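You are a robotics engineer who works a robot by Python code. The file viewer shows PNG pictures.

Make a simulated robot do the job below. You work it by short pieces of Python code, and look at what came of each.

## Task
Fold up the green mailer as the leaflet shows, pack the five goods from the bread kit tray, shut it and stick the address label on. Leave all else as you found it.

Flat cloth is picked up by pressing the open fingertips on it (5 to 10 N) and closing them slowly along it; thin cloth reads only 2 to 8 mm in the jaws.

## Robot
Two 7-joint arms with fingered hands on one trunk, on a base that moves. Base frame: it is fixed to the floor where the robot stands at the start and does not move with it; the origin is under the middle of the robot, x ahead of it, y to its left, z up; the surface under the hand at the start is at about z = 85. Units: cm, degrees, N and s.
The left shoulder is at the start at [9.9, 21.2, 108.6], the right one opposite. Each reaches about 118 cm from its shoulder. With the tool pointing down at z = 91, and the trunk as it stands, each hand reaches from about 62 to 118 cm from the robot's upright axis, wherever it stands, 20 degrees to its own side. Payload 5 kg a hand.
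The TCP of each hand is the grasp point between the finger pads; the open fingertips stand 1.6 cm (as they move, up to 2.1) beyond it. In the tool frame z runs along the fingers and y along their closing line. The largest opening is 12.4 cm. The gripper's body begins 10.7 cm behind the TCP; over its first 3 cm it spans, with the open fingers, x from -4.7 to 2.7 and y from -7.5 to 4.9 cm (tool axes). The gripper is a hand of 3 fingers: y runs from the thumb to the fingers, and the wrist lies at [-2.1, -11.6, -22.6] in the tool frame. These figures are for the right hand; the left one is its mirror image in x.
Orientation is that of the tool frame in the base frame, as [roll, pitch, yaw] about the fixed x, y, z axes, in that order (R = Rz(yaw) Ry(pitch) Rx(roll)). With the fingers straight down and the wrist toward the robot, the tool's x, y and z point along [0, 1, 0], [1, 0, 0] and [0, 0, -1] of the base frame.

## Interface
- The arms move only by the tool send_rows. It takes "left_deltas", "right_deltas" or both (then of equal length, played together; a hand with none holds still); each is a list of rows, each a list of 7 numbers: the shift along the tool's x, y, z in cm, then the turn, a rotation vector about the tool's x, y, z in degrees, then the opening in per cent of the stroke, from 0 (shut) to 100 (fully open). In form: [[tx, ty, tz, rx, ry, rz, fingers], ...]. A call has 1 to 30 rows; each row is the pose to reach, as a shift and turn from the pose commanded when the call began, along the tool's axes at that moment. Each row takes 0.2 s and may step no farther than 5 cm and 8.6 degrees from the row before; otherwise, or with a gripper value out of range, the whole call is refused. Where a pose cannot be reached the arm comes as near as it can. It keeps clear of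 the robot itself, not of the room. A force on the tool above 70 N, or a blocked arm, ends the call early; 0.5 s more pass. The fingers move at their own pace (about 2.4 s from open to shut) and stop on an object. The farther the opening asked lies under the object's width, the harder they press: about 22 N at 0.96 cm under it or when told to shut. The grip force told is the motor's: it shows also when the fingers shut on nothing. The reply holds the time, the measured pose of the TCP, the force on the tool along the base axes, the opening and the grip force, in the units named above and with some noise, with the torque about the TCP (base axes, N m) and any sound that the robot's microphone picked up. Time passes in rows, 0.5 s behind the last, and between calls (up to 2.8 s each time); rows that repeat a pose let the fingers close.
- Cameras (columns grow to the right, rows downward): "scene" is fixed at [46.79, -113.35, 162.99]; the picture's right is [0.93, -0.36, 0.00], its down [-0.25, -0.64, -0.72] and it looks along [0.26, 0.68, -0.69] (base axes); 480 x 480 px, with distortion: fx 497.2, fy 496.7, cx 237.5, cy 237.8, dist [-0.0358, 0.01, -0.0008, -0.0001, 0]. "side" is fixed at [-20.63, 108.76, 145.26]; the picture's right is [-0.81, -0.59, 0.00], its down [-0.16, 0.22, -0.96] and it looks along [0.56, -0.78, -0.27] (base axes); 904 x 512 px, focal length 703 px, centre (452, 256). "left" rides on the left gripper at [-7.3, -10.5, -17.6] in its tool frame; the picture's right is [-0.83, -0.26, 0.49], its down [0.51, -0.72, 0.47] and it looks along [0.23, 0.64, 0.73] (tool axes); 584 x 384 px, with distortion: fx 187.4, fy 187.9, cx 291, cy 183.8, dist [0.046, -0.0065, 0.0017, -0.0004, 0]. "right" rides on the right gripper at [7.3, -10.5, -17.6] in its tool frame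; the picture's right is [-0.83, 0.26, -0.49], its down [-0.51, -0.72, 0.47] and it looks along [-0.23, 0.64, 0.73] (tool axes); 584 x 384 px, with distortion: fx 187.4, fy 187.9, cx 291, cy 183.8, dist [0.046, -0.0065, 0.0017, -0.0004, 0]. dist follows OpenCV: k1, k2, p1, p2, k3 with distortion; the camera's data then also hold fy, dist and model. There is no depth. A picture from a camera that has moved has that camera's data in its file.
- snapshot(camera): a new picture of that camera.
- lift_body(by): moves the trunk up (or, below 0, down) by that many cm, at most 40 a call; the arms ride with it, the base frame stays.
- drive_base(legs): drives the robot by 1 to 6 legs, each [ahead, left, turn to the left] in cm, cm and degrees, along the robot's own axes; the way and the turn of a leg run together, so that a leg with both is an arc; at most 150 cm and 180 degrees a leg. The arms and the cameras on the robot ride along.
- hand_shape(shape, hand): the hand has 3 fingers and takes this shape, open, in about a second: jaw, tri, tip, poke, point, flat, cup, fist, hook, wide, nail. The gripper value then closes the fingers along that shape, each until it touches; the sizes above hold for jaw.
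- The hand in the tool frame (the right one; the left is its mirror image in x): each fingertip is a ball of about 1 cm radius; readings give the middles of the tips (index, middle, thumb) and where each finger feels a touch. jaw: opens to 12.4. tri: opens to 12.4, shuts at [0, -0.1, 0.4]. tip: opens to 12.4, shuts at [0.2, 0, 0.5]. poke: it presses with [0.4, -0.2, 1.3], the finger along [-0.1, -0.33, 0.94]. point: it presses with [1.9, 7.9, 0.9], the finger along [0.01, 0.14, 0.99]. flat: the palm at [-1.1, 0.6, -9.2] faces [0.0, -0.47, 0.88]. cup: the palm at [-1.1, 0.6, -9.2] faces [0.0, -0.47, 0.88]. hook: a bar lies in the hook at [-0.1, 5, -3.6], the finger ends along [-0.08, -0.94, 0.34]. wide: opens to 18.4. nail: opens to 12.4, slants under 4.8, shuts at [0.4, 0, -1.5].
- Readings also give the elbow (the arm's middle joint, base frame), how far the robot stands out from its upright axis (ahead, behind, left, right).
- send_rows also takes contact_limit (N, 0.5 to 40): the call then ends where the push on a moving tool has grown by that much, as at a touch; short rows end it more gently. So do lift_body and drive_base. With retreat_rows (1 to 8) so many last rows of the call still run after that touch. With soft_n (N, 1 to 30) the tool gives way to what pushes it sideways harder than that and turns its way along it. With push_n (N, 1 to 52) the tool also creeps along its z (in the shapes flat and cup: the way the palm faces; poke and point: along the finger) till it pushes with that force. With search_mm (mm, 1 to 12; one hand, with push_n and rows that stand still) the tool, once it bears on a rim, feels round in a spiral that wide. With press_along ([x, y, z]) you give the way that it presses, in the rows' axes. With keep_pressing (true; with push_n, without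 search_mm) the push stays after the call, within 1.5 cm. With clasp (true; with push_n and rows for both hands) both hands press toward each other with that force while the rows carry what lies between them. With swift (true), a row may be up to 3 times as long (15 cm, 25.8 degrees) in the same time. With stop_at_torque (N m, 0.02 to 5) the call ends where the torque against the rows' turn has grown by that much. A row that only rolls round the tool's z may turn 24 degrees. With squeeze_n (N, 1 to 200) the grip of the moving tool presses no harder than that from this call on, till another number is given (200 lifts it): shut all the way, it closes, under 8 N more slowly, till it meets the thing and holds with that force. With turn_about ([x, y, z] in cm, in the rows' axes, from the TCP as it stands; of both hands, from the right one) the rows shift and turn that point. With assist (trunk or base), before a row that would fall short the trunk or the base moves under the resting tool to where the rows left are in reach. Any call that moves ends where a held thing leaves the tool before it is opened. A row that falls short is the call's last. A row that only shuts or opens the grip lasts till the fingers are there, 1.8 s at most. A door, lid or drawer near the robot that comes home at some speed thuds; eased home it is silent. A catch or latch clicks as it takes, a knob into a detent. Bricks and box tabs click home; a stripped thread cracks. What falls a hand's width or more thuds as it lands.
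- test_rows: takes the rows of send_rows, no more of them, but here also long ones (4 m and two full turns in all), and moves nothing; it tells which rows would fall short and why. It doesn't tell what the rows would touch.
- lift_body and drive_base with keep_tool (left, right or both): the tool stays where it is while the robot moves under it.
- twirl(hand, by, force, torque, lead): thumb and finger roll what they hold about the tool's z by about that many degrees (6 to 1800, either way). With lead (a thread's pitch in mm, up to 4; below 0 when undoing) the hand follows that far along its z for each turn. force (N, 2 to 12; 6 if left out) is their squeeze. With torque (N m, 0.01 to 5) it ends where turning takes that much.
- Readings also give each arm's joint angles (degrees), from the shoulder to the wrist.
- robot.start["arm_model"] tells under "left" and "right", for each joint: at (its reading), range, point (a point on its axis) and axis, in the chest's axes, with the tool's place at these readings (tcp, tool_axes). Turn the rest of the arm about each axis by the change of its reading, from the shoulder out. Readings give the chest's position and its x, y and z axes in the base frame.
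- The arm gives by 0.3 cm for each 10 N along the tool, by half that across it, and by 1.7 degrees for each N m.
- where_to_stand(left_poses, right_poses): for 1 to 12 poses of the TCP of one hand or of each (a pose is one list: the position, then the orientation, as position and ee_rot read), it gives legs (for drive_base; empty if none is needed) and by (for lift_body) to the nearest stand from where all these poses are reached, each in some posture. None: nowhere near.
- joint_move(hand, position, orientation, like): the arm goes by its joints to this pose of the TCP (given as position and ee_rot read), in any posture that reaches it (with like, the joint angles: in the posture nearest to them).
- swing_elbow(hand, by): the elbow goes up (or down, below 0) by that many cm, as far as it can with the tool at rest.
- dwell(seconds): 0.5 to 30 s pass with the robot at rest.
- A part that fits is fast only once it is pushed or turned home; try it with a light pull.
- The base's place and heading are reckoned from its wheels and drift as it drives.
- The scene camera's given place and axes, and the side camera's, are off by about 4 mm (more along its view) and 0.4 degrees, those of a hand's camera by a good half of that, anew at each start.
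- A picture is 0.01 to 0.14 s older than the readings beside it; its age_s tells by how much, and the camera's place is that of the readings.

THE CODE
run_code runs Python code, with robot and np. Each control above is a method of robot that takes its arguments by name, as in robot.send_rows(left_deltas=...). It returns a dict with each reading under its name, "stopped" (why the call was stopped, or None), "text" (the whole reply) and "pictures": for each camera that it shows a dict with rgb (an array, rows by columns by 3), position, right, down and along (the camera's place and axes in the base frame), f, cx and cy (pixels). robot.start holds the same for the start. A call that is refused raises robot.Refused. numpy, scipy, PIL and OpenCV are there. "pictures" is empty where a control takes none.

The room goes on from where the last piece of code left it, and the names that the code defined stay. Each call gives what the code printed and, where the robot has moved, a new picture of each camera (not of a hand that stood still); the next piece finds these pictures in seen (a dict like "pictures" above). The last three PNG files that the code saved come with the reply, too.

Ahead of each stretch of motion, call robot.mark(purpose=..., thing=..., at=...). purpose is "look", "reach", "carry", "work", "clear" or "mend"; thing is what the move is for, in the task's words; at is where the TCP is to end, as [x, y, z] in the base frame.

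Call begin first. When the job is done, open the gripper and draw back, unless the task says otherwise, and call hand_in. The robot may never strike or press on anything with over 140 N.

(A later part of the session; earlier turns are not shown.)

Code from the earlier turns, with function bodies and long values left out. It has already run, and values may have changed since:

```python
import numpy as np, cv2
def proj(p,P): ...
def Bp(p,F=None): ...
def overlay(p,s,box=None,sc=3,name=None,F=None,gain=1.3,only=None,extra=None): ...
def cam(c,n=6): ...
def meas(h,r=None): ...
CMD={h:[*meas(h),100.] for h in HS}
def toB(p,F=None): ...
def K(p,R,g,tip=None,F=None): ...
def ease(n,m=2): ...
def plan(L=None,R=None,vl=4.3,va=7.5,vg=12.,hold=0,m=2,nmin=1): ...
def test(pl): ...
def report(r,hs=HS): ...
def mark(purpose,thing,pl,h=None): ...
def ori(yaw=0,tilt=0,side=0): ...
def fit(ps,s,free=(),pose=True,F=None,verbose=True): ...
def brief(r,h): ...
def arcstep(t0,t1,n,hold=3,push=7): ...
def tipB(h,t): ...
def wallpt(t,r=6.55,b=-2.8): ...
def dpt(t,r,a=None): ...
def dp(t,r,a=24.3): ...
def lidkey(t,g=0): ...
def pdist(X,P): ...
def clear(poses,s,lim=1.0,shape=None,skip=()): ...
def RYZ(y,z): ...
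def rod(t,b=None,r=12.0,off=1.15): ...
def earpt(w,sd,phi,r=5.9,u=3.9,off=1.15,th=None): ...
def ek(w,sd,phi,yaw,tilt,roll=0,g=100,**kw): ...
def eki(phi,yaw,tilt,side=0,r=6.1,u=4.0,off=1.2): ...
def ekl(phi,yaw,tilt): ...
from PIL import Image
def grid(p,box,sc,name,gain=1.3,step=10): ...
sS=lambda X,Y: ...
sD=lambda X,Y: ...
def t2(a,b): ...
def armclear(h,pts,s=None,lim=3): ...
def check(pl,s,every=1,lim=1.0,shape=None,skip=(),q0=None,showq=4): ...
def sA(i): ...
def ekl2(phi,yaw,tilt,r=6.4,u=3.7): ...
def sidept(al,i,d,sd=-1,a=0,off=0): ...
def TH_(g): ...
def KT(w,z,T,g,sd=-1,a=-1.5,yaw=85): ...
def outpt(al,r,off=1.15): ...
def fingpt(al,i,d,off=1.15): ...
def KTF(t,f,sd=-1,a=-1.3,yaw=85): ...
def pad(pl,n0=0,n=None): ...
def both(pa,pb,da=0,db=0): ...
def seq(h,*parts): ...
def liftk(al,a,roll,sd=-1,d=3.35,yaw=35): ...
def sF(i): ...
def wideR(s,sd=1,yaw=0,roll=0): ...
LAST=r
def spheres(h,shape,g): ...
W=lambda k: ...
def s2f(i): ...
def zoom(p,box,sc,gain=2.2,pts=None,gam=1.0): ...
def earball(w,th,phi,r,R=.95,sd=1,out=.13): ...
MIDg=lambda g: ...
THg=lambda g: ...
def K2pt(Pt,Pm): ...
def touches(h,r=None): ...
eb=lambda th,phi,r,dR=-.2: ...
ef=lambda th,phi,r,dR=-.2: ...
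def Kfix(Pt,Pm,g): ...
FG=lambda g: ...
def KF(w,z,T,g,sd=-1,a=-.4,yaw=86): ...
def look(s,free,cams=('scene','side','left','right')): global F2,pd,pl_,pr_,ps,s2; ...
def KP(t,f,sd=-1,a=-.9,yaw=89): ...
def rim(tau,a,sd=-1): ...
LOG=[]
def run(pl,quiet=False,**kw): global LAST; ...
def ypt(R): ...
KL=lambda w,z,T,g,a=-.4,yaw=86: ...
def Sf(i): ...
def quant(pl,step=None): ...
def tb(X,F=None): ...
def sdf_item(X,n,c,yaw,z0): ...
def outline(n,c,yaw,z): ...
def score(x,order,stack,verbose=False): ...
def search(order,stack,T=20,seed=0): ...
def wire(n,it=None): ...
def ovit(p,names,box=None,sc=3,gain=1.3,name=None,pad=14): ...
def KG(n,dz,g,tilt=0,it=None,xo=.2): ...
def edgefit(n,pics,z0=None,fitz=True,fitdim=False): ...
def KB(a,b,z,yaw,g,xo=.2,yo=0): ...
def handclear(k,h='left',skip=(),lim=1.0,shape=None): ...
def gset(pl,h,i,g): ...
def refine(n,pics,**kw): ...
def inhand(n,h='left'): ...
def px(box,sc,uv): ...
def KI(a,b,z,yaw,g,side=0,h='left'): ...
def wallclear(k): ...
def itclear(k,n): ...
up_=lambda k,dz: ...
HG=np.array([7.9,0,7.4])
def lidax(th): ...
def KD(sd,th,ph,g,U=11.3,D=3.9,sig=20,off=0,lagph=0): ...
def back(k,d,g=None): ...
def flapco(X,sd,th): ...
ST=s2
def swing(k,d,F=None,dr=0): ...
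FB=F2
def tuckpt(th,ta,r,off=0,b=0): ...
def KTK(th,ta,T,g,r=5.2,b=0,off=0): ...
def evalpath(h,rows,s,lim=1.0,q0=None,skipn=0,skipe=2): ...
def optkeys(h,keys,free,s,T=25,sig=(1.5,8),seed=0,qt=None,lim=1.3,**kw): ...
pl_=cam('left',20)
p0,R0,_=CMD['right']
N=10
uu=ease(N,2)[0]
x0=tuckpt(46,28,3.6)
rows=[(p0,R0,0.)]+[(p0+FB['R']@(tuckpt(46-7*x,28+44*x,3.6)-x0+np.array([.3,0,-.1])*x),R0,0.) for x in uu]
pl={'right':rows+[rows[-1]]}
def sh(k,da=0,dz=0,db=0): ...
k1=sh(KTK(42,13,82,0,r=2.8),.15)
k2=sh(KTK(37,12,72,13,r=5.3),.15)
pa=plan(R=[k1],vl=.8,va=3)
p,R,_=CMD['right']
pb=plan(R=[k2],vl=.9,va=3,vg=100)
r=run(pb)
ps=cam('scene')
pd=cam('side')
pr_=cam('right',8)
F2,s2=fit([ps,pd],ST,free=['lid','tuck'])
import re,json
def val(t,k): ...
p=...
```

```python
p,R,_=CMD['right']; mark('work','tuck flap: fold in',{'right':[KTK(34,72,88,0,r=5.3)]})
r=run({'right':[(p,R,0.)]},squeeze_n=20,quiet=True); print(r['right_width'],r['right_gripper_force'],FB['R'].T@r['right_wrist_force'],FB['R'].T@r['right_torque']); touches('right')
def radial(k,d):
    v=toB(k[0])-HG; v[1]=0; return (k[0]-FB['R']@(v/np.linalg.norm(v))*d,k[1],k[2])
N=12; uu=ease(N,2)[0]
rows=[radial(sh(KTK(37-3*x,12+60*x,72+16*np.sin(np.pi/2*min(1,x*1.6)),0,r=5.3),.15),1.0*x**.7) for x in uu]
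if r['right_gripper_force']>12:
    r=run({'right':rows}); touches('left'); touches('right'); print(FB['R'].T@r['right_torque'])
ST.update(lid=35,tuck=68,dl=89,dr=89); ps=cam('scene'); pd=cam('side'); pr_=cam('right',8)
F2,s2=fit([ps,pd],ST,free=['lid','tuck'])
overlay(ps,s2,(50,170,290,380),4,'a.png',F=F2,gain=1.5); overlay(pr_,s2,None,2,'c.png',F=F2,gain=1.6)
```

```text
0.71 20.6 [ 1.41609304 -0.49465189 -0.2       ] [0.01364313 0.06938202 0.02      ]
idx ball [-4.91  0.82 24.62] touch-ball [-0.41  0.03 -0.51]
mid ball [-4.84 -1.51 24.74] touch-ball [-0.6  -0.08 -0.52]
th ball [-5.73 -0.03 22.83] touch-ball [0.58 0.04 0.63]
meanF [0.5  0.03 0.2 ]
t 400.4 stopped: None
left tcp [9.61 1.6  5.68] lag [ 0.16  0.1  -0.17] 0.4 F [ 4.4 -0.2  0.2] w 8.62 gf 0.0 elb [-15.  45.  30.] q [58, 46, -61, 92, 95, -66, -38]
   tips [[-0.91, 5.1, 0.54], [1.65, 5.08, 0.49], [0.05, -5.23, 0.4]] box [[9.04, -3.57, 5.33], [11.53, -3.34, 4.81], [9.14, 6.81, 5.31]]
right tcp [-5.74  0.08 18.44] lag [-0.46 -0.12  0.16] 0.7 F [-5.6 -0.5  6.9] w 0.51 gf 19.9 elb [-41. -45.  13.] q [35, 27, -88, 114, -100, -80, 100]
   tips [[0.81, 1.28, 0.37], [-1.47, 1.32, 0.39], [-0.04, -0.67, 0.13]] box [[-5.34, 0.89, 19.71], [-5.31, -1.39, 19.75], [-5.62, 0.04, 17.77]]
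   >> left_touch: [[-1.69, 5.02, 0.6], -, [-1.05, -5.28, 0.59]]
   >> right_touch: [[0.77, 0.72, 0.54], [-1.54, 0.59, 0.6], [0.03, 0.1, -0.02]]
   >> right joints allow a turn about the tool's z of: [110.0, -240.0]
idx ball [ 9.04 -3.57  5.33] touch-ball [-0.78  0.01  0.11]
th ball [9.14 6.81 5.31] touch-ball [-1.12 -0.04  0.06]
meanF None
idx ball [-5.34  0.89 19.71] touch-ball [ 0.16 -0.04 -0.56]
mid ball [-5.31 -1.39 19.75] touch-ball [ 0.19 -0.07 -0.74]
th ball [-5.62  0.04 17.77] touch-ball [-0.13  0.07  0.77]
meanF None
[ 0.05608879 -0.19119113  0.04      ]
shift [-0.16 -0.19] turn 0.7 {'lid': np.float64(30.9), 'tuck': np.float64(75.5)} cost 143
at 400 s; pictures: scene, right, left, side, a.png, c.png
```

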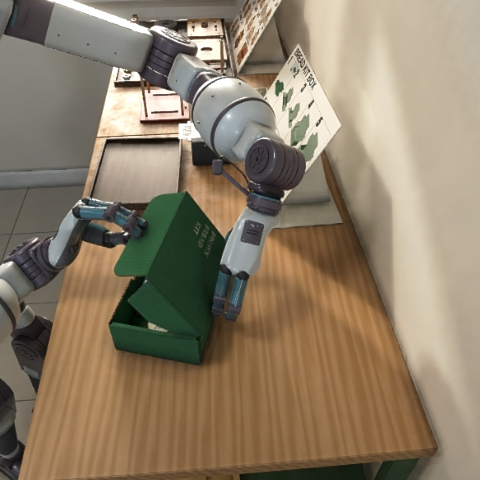

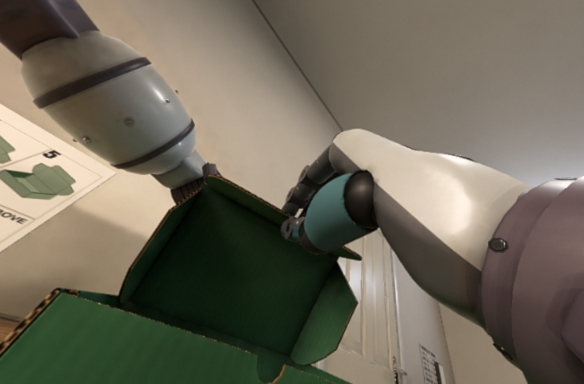

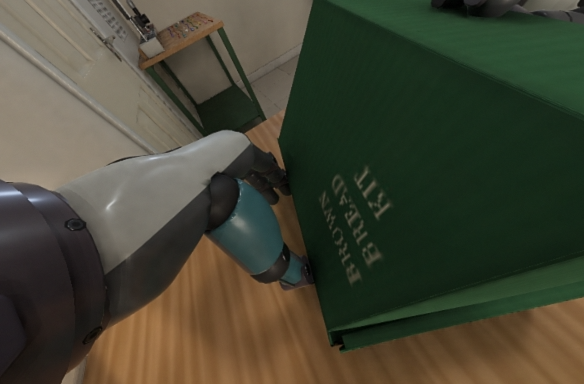

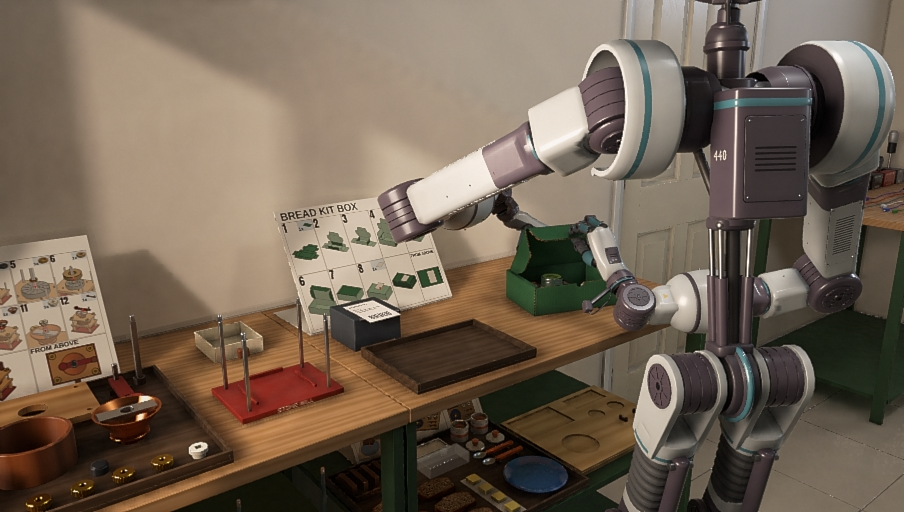

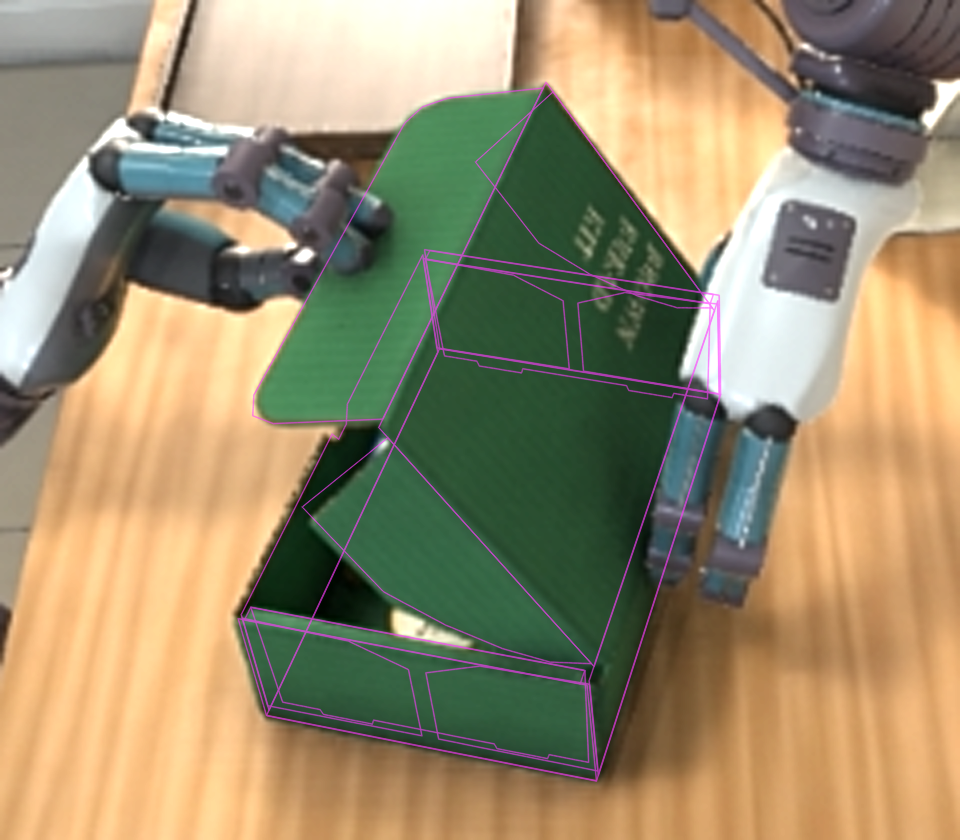

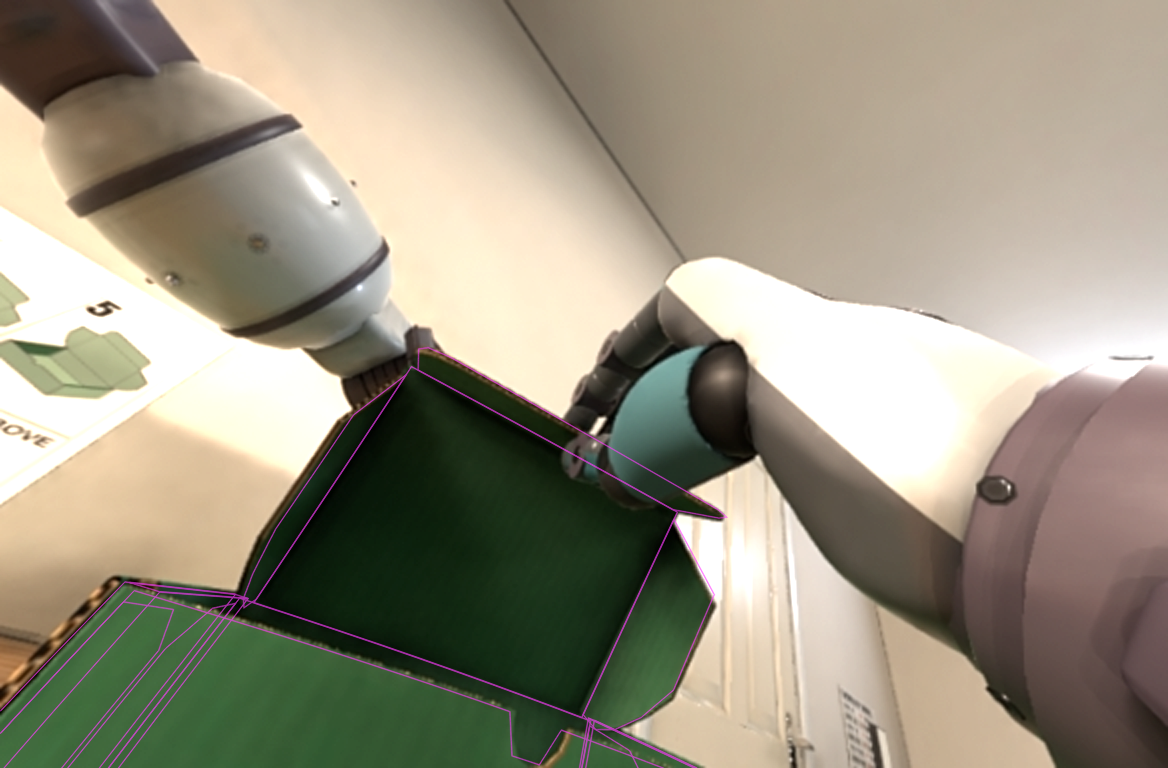

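```python
ST.update(lid=31,tuck=75)
look(ST,('lid','tuck'),cams=('scene','side'))
c=proj(ps,Bp([0,0,8])); print(c); c2=proj(pd,Bp([0,0,8])); print(c2)
b1=(int(c[0]-110),int(c[1]-110),int(c[0]+110),int(c[1]+90)); b2=(int(c2[0]-110),int(c2[1]-100),int(c2[0]+110),int(c2[1]+70))
overlay(ps,s2,b1,4,'a.png',F=F2,gain=1.6,only=('lid','tuck','f','b','dl','dr'))
overlay(pd,s2,b2,4,'b.png',F=F2,gain=1.6,only=('lid','tuck','f','b','dl','dr'))
Image.fromarray(np.vstack([zoom(pr_,(0,0,584,384),2,gain=1.5),zoom(pl_,(0,0,584,384),2,gain=1.5)])).save('c.png')
report(LAST)
```

```text
shift [-0.17 -0.19] turn 0.77 {'lid': np.float64(30.8), 'tuck': np.float64(75.8)} cost 149
[174.6393988  278.07853378]
[562.08753528 270.81698224]
t 400.4 stopped: None
left tcp [9.61 1.6  5.68] lag [ 0.16  0.1  -0.17] 0.4 F [ 4.4 -0.2  0.2] w 8.62 gf 0.0 elb [-15.  45.  30.] q [58, 46, -61, 92, 95, -66, -38]
   tips [[-0.91, 5.1, 0.54], [1.65, 5.08, 0.49], [0.05, -5.23, 0.4]] box [[9.04, -3.57, 5.33], [11.53, -3.34, 4.81], [9.14, 6.81, 5.31]]
right tcp [-5.74  0.08 18.44] lag [-0.46 -0.12  0.16] 0.7 F [-5.6 -0.5  6.9] w 0.51 gf 19.9 elb [-41. -45.  13.] q [35, 27, -88, 114, -100, -80, 100]
   tips [[0.81, 1.28, 0.37], [-1.47, 1.32, 0.39], [-0.04, -0.67, 0.13]] box [[-5.34, 0.89, 19.71], [-5.31, -1.39, 19.75], [-5.62, 0.04, 17.77]]
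   >> left_touch: [[-1.69, 5.02, 0.6], -, [-1.05, -5.28, 0.59]]
   >> right_touch: [[0.77, 0.72, 0.54], [-1.54, 0.59, 0.6], [0.03, 0.1, -0.02]]
   >> right joints allow a turn about the tool's z of: [110.0, -240.0]
at 400 s; pictures: a.png, b.png, c.png
```

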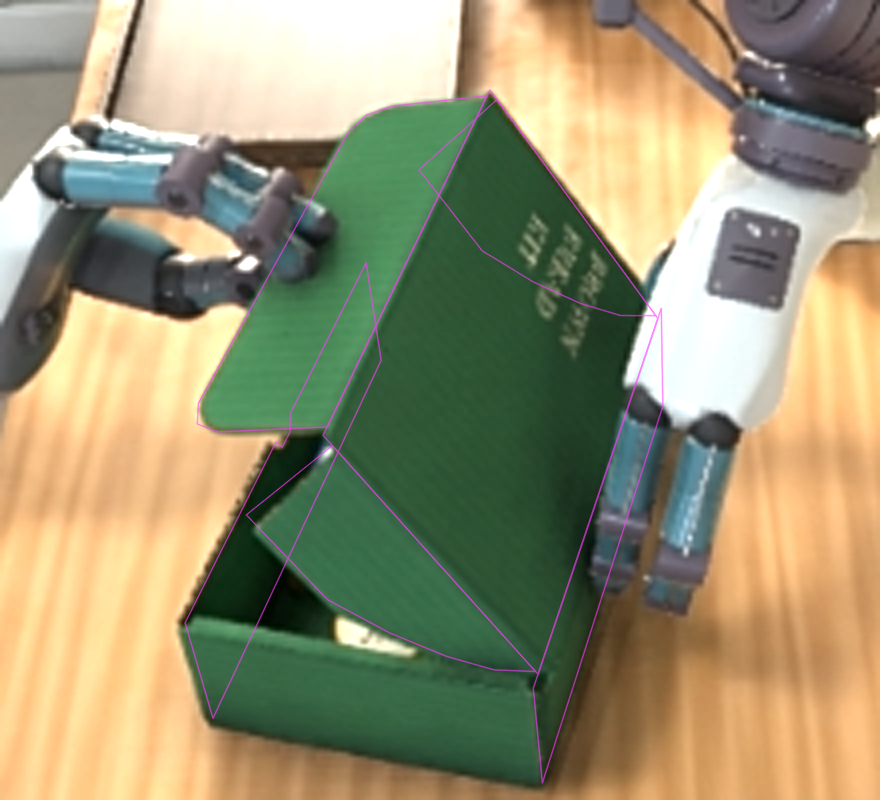

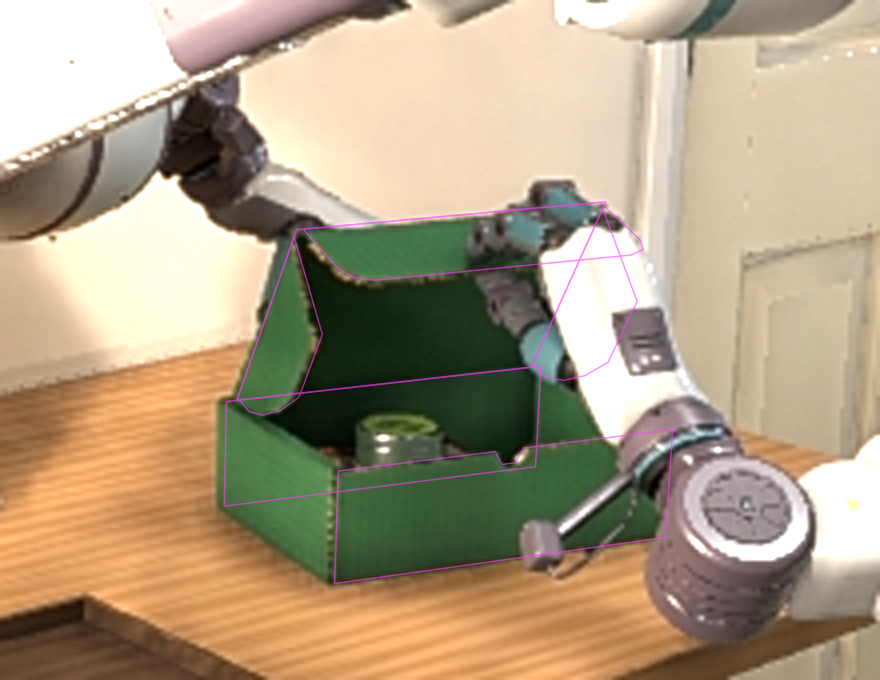

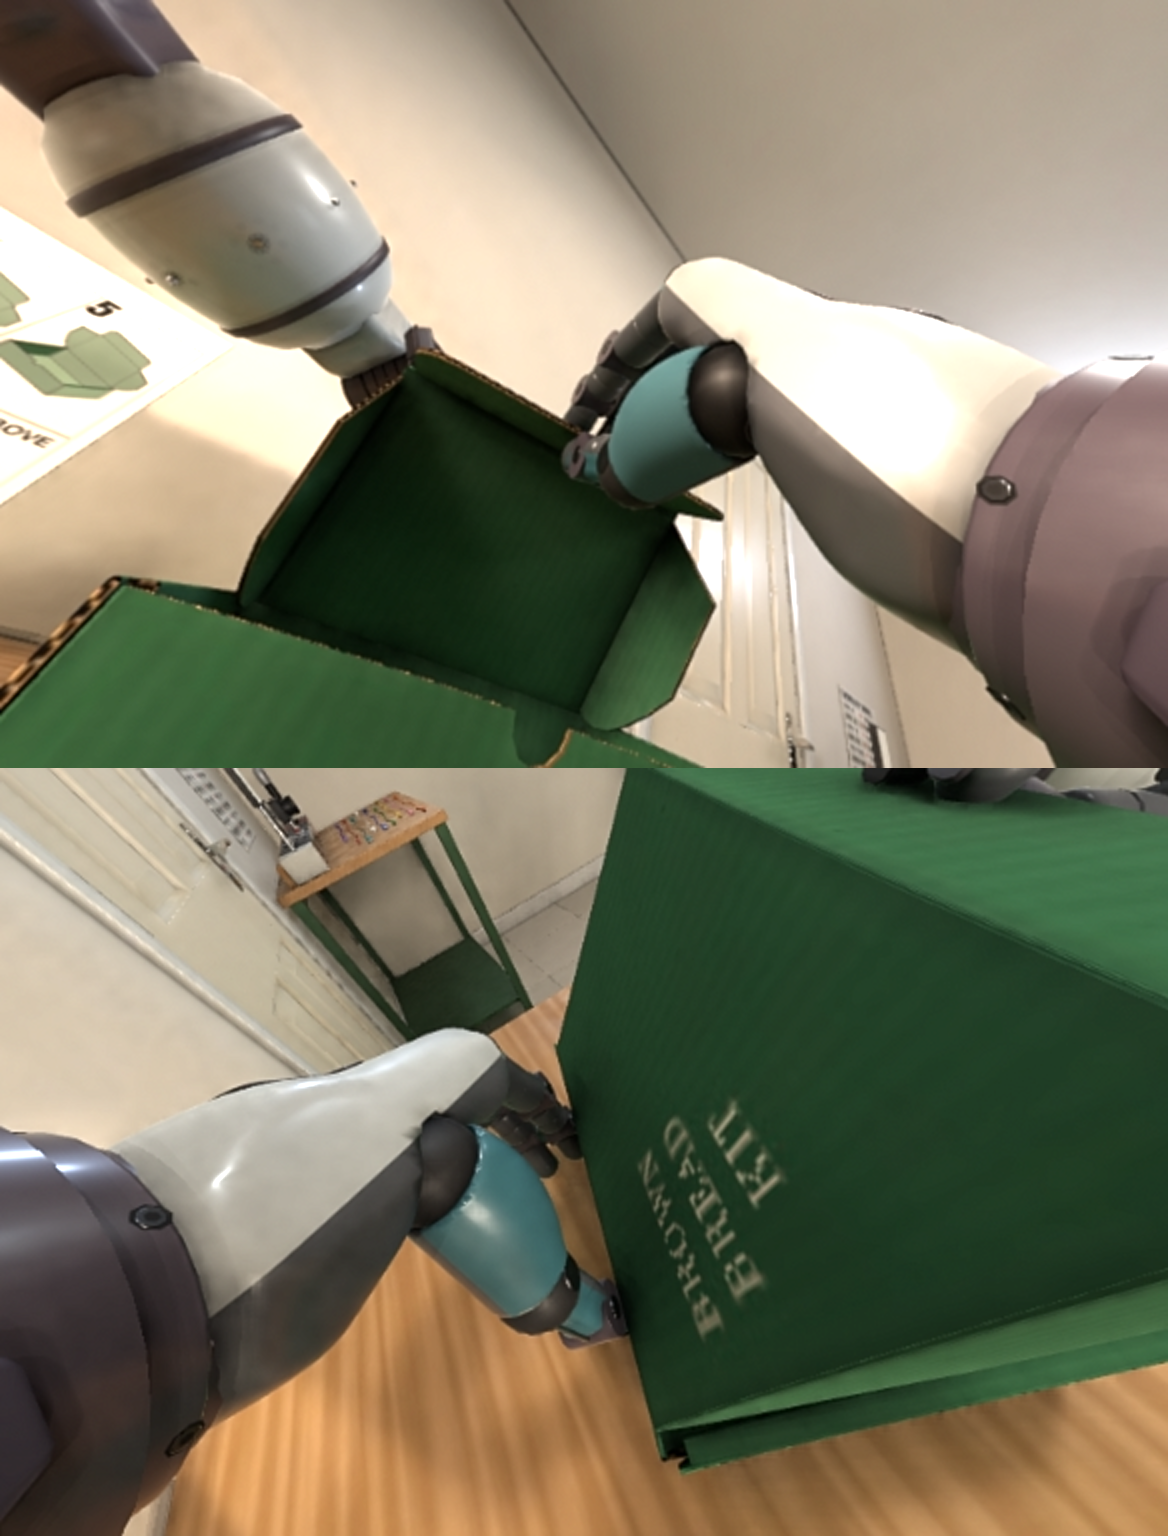

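```python
ST.update(lid=31,tuck=76)
def KF(th,ta,T,g,comp=0.,r=None,b=-0.25,r0=5.3):
    al=(th+ta-107)+(88-T)
    r=r0-np.radians(al)*0.9 if r is None else r
    off=0.7+0.35*min(1,max(0,al)/60)
    P=tuckpt(th,ta,r,off,b); v=HG+[0,b,-3]-P; P=P+v/np.linalg.norm(v)*comp
    return K(P,ori(0,T),g,tip=FG(g)),r
k0,_=KF(31,76,88,0,comp=.5); print(toB(k0[0]).round(2),toB(CMD['right'][0]).round(2))
d0=CMD['right'][0]-k0[0]
from scipy.interpolate import PchipInterpolator as PC
tt=[0,4,8,13,19,24]
prof=PC(tt,np.array([[31,76,88,0,.5],[31.5,77,87,17,.5],[35,86,83,30,.6],[42,98,76,30,.8],[52,105,68,30,1.0],[57,106,65,30,1.0]]))
rows=[];SS=[]
for i in range(1,25):
    th,ta,T_,g,c=prof(i); k,r=KF(th,ta,T_,g,c); w=max(0,1-i/12)
    rows.append((k[0]+d0*w,k[1],float(g))); SS.append(dict(ST,lid=th,tuck=ta))
pl={'right':rows}
check(pl,lambda i:SS[i],every=2,lim=.8); test(pl)
k,r=KF(71,103,58,30,1.0); print(r,toB(k[0]).round(2)); check({'right':[k]},dict(ST,lid=71,tuck=103))
```

```text
[-5.51  0.1  18.38] [-5.28  0.2  18.28]
0  r[-5.3  0.2 18. ] g5 r.arm0/table:1.9 q[35, 27, -88, 113, -99, -80, 100] elb[-40. -44.  12.] | r.midtip/tuck:-0.9
2  r[-5.4  0.2 17.4] g13 r.arm0/table:1.6 | r.midtip/tuck:-0.9
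4  r[-5.6  0.2 16.7] g21 r.arm0/table:1.3 q[34, 27, -88, 113, -99, -80, 101] elb[-41. -44.  12.] | r.idxtip/tuck:-0.9
6  r[-5.8  0.1 15.4] g29 r.arm0/table:1.2 | r.idxtip/tuck:-0.8
8  r[-6.1  0.1 14.5] g30 r.arm0/table:1.6 q[33, 27, -88, 113, -95, -79, 99] elb[-42. -44.  12.] | r.idxtip/tuck:-0.8
10  r[-6.4  0.1 13.7] g30 r.arm0/table:2.1 | r.idxtip/tuck:-0.8
12  r[-6.6  0.1 12.8] g30 r.arm0/table:2.8 q[31, 28, -88, 115, -90, -78, 97] elb[-43. -45.  12.] | r.idxtip/tuck:-0.8
14  r[-7.   0.1 12. ] g30  | r.idxtip/tuck:-0.9
16  r[-7.3  0.1 11.2] g30  q[30, 28, -87, 117, -85, -77, 94] elb[-44. -45.  11.] | r.thtip/f:0.2 r.idxtip/tuck:-0.9
18  r[-7.5  0.1 10.5] g30  | r.thtip/f:-0.1 r.idxtip/tuck:-1.0
20  r[-7.7  0.1 10. ] g30  q[29, 29, -87, 118, -82, -77, 93] elb[-45. -45.  11.] | r.thtip/f:-0.1 r.idxtip/tuck:-1.0
22  r[-7.9  0.1  9.6] g30  | r.thtip/f:-0.1 r.idxtip/tuck:-1.0
23  r[-8.   0.1  9.4] g30  q[29, 29, -87, 118, -80, -77, 92] elb[-45. -45.  11.] | r.thtip/f:-0.1 r.midtip/tuck:-1.0
n 24 test: every row is in reach
right fingertips at the last pose, as now bent (base frame): [[52.9, -44.7, 95.4], [51.7, -46.6, 95.4], [51.7, -44.8, 93.8]]
3.77632756300895 [-9.05  0.1   6.38]
0  r[-9.1  0.1  6.4] g30  q[27, 29, -86, 119, -75, -76, 90] elb[-46. -45.  11.] | r.idxtip/f:0.3 r.midtip/tuck:-1.0
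at 400 s; pictures: scene, side
```

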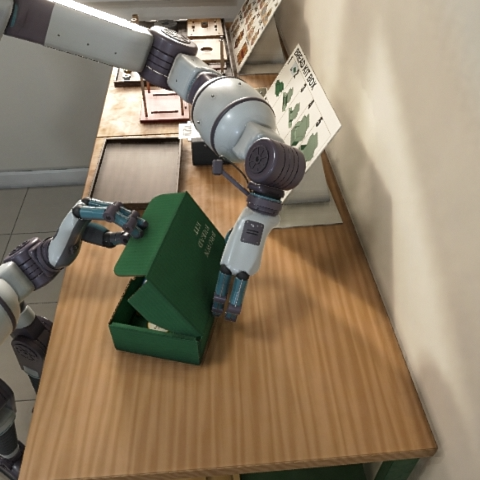

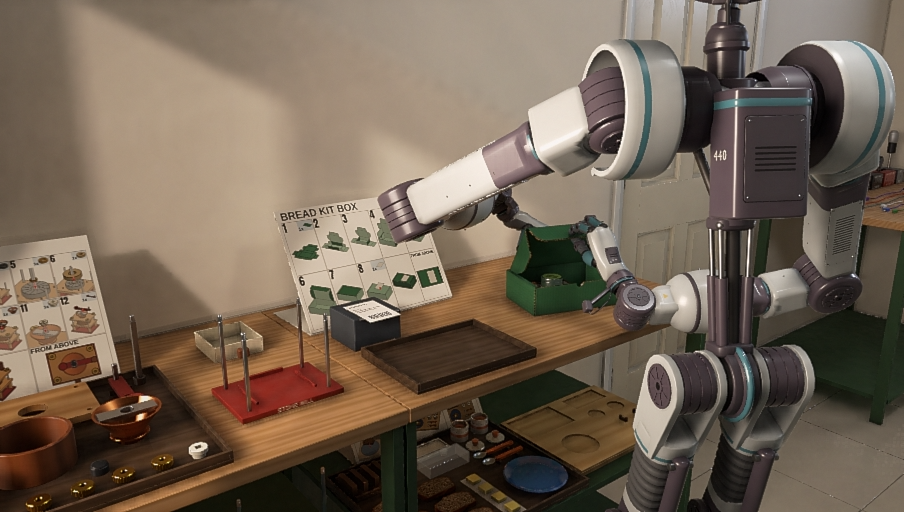

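```python
prof=PC(tt,np.array([[31,76,88,0,.5],[31.5,77,86,17,.5],[35,86,80,32,.6],[42,98,71,34,.8],[52,105,61,34,1.0],[56,106,58,34,1.0]]))
rows=[];SS=[]
for i in range(1,25):
    th,ta,T_,g,c=prof(i); k,r=KF(th,ta,T_,g,c); w=max(0,1-i/12)
    rows.append((k[0]+d0*w,k[1],float(g))); SS.append(dict(ST,lid=th,tuck=ta))
pl={'right':rows}
check(pl,lambda i:SS[i],every=3,lim=.8)
mark('work','green mailer: fold the tuck and lower the lid',pl)
r=run(pl,squeeze_n=40); touches('right')
look(dict(ST,lid=54,tuck=104),('lid','tuck'),cams=('scene','side'))
overlay(ps,s2,b1,4,'a.png',F=F2,gain=1.6,only=('lid','tuck','f','b'))
overlay(pd,s2,b2,4,'b.png',F=F2,gain=1.6,only=('lid','tuck','f','b'))
Image.fromarray(zoom(pr_,(0,0,584,384),2,gain=1.5)).save('c.png')
```

```text
0  r[-5.3  0.2 18. ] g4 r.arm0/table:1.9 q[35, 27, -88, 113, -99, -80, 100] elb[-40. -44.  12.] | r.midtip/tuck:-0.9
3  r[-5.5  0.2 17.1] g17 r.arm0/table:1.9 | r.idxtip/tuck:-0.9
6  r[-5.9  0.1 15.4] g30 r.arm0/table:2.3 | r.idxtip/tuck:-0.8
9  r[-6.4  0.1 14. ] g33  | r.midtip/tuck:-0.8
12  r[-6.9  0.1 12.8] g34  q[31, 28, -87, 118, -85, -77, 93] elb[-44. -45.  12.] | r.midtip/tuck:-0.8
15  r[-7.5  0.1 11.6] g34  | r.thtip/f:0.5 r.midtip/tuck:-0.9
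18  r[-7.9  0.1 10.6] g34  | r.thtip/f:0.4 r.idxtip/tuck:-1.0
21  r[-8.1  0.1 10. ] g34  | r.thtip/f:0.6 r.midtip/tuck:-1.0
23  r[-8.3  0.1  9.8] g34  q[29, 29, -85, 123, -72, -76, 86] elb[-45. -45.  11.] | r.thtip/f:0.7 r.midtip/tuck:-1.0
t 405.5 stopped: None
left tcp [9.6  1.58 5.65] lag [ 0.15  0.08 -0.2 ] 0.2 F [ 2.   0.  -0.1] w 8.09 gf 0.1 elb [-15.  45.  30.] q [58, 46, -61, 92, 95, -66, -38]
   tips [[-0.82, 5.1, 0.45], [1.65, 5.08, 0.49], [-0.01, -5.16, 0.32]] box [[9.12, -3.57, 5.38], [11.51, -3.35, 4.79], [9.09, 6.72, 5.36]]
right tcp [-8.35 -0.12  9.66] lag [-0.09 -0.22 -0.1 ] 0.5 F [ 0.1 -0.7  0.5] w 4.13 gf 0.0 elb [-45. -45.  12.] q [29, 29, -86, 122, -72, -77, 87]
   tips [[0.89, 3.08, 0.48], [-1.46, 3.09, 0.49], [-0.09, -3.12, 0.39]] box [[-6.33, 0.77, 12.03], [-6.3, -1.58, 12.02], [-9.66, -0.2, 6.8]]
   >> left_touch: [[-1.77, 5.0, 0.56], -, [-1.06, -5.26, 0.39]]
   >> right joints allow a turn about the tool's z of: [100.0, -280.0]
meanF None
shift [-0.18 -0.2 ] turn 0.72 {'lid': np.float64(21.9), 'tuck': np.float64(59.3)} cost 161
at 406 s; pictures: scene, right, left, side, a.png, b.png, c.png
```

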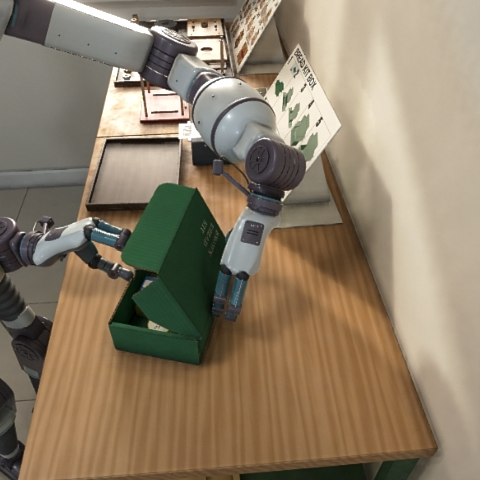

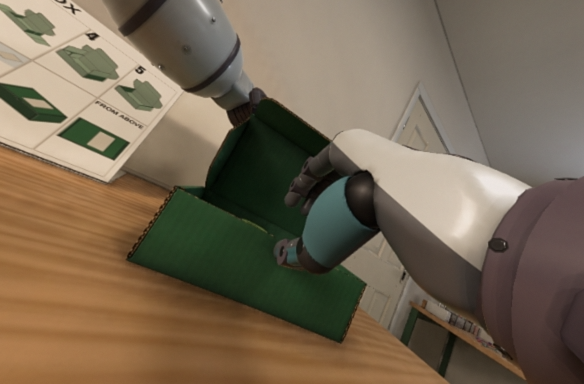

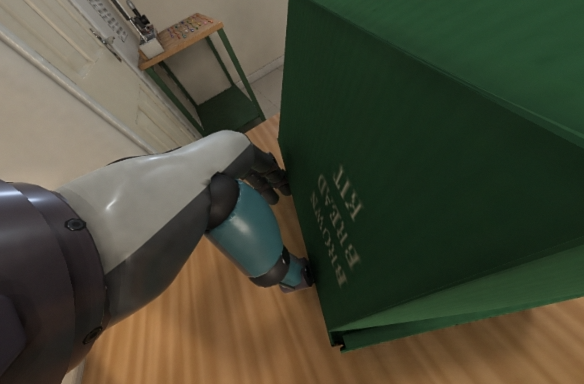

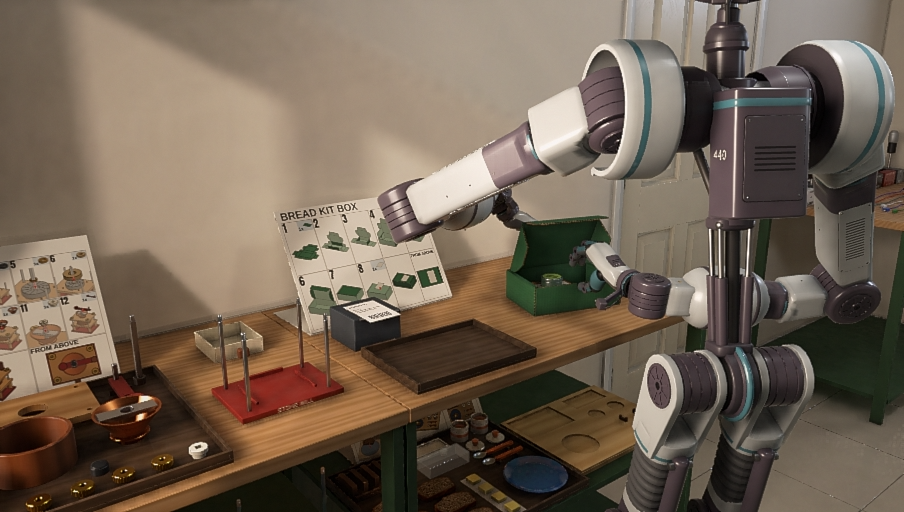

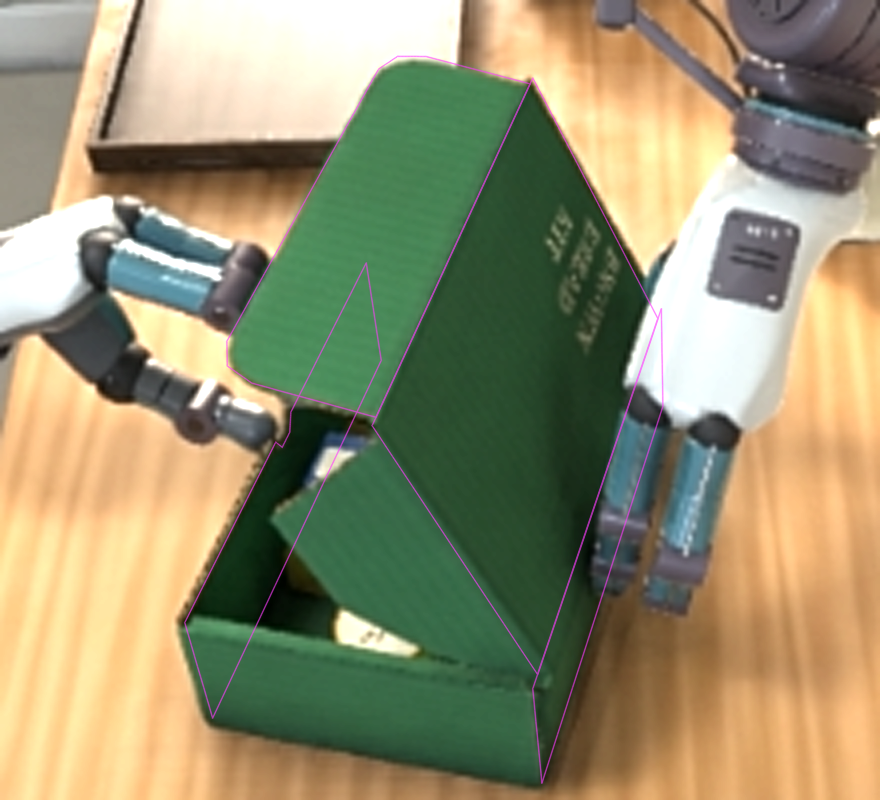

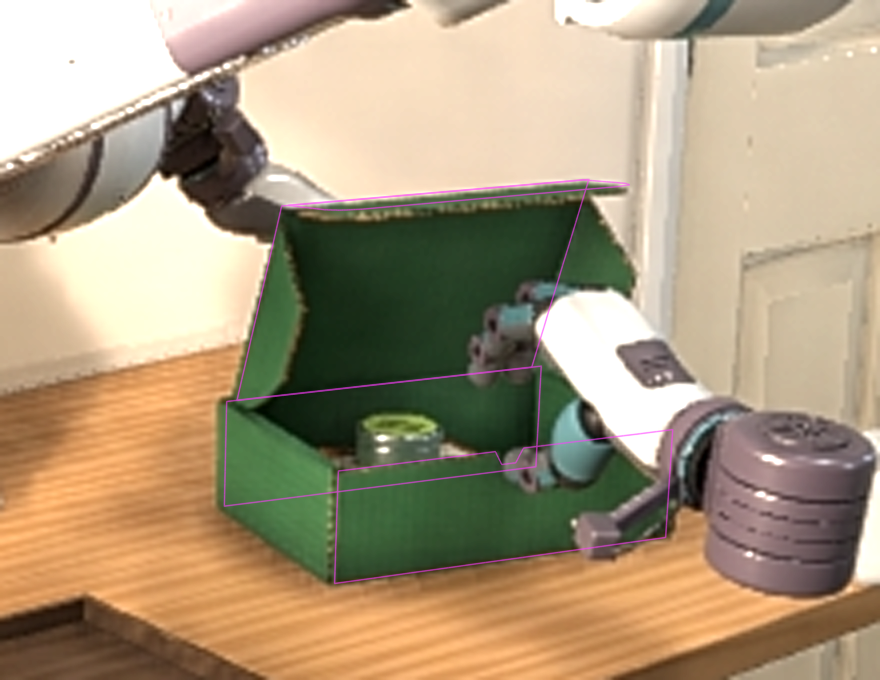

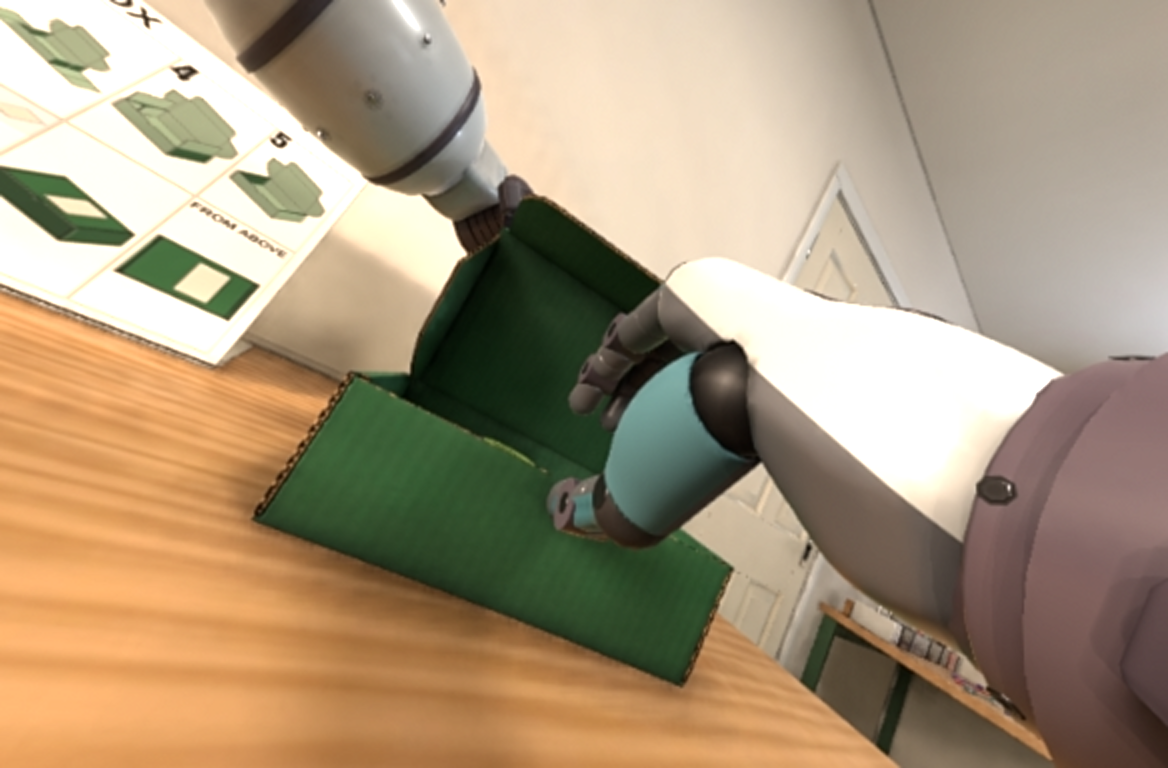

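```python
ST.update(lid=22,tuck=58)
look(ST,('lid','tuck','dl','dr'),cams=('scene','side','right'))
a=overlay(ps,s2,(120,270,240,370),8,None,F=F2,gain=2.2,only=('dr','tr'))
Image.fromarray(a).save('a.png')
a=overlay(pd,s2,(495,205,625,300),8,None,F=F2,gain=2.4,only=('dl','dr','tl'))
Image.fromarray(a).save('b.png')
a=zoom(pr_,(160,80,340,240),6,gain=3,gam=.8); b=zoom(pl_,(300,220,584,384),4,gain=3,gam=.8)
Image.fromarray(np.vstack([a,b[:,:a.shape[1]]])).save('c.png')
```

```text
shift [-0.07 -0.18] turn 0.96 {'lid': np.float64(23.1), 'tuck': np.float64(63.0), 'dl': np.float64(85.1), 'dr': np.float64(86.7)} cost 827
at 406 s; pictures: a.png, b.png, c.png
```

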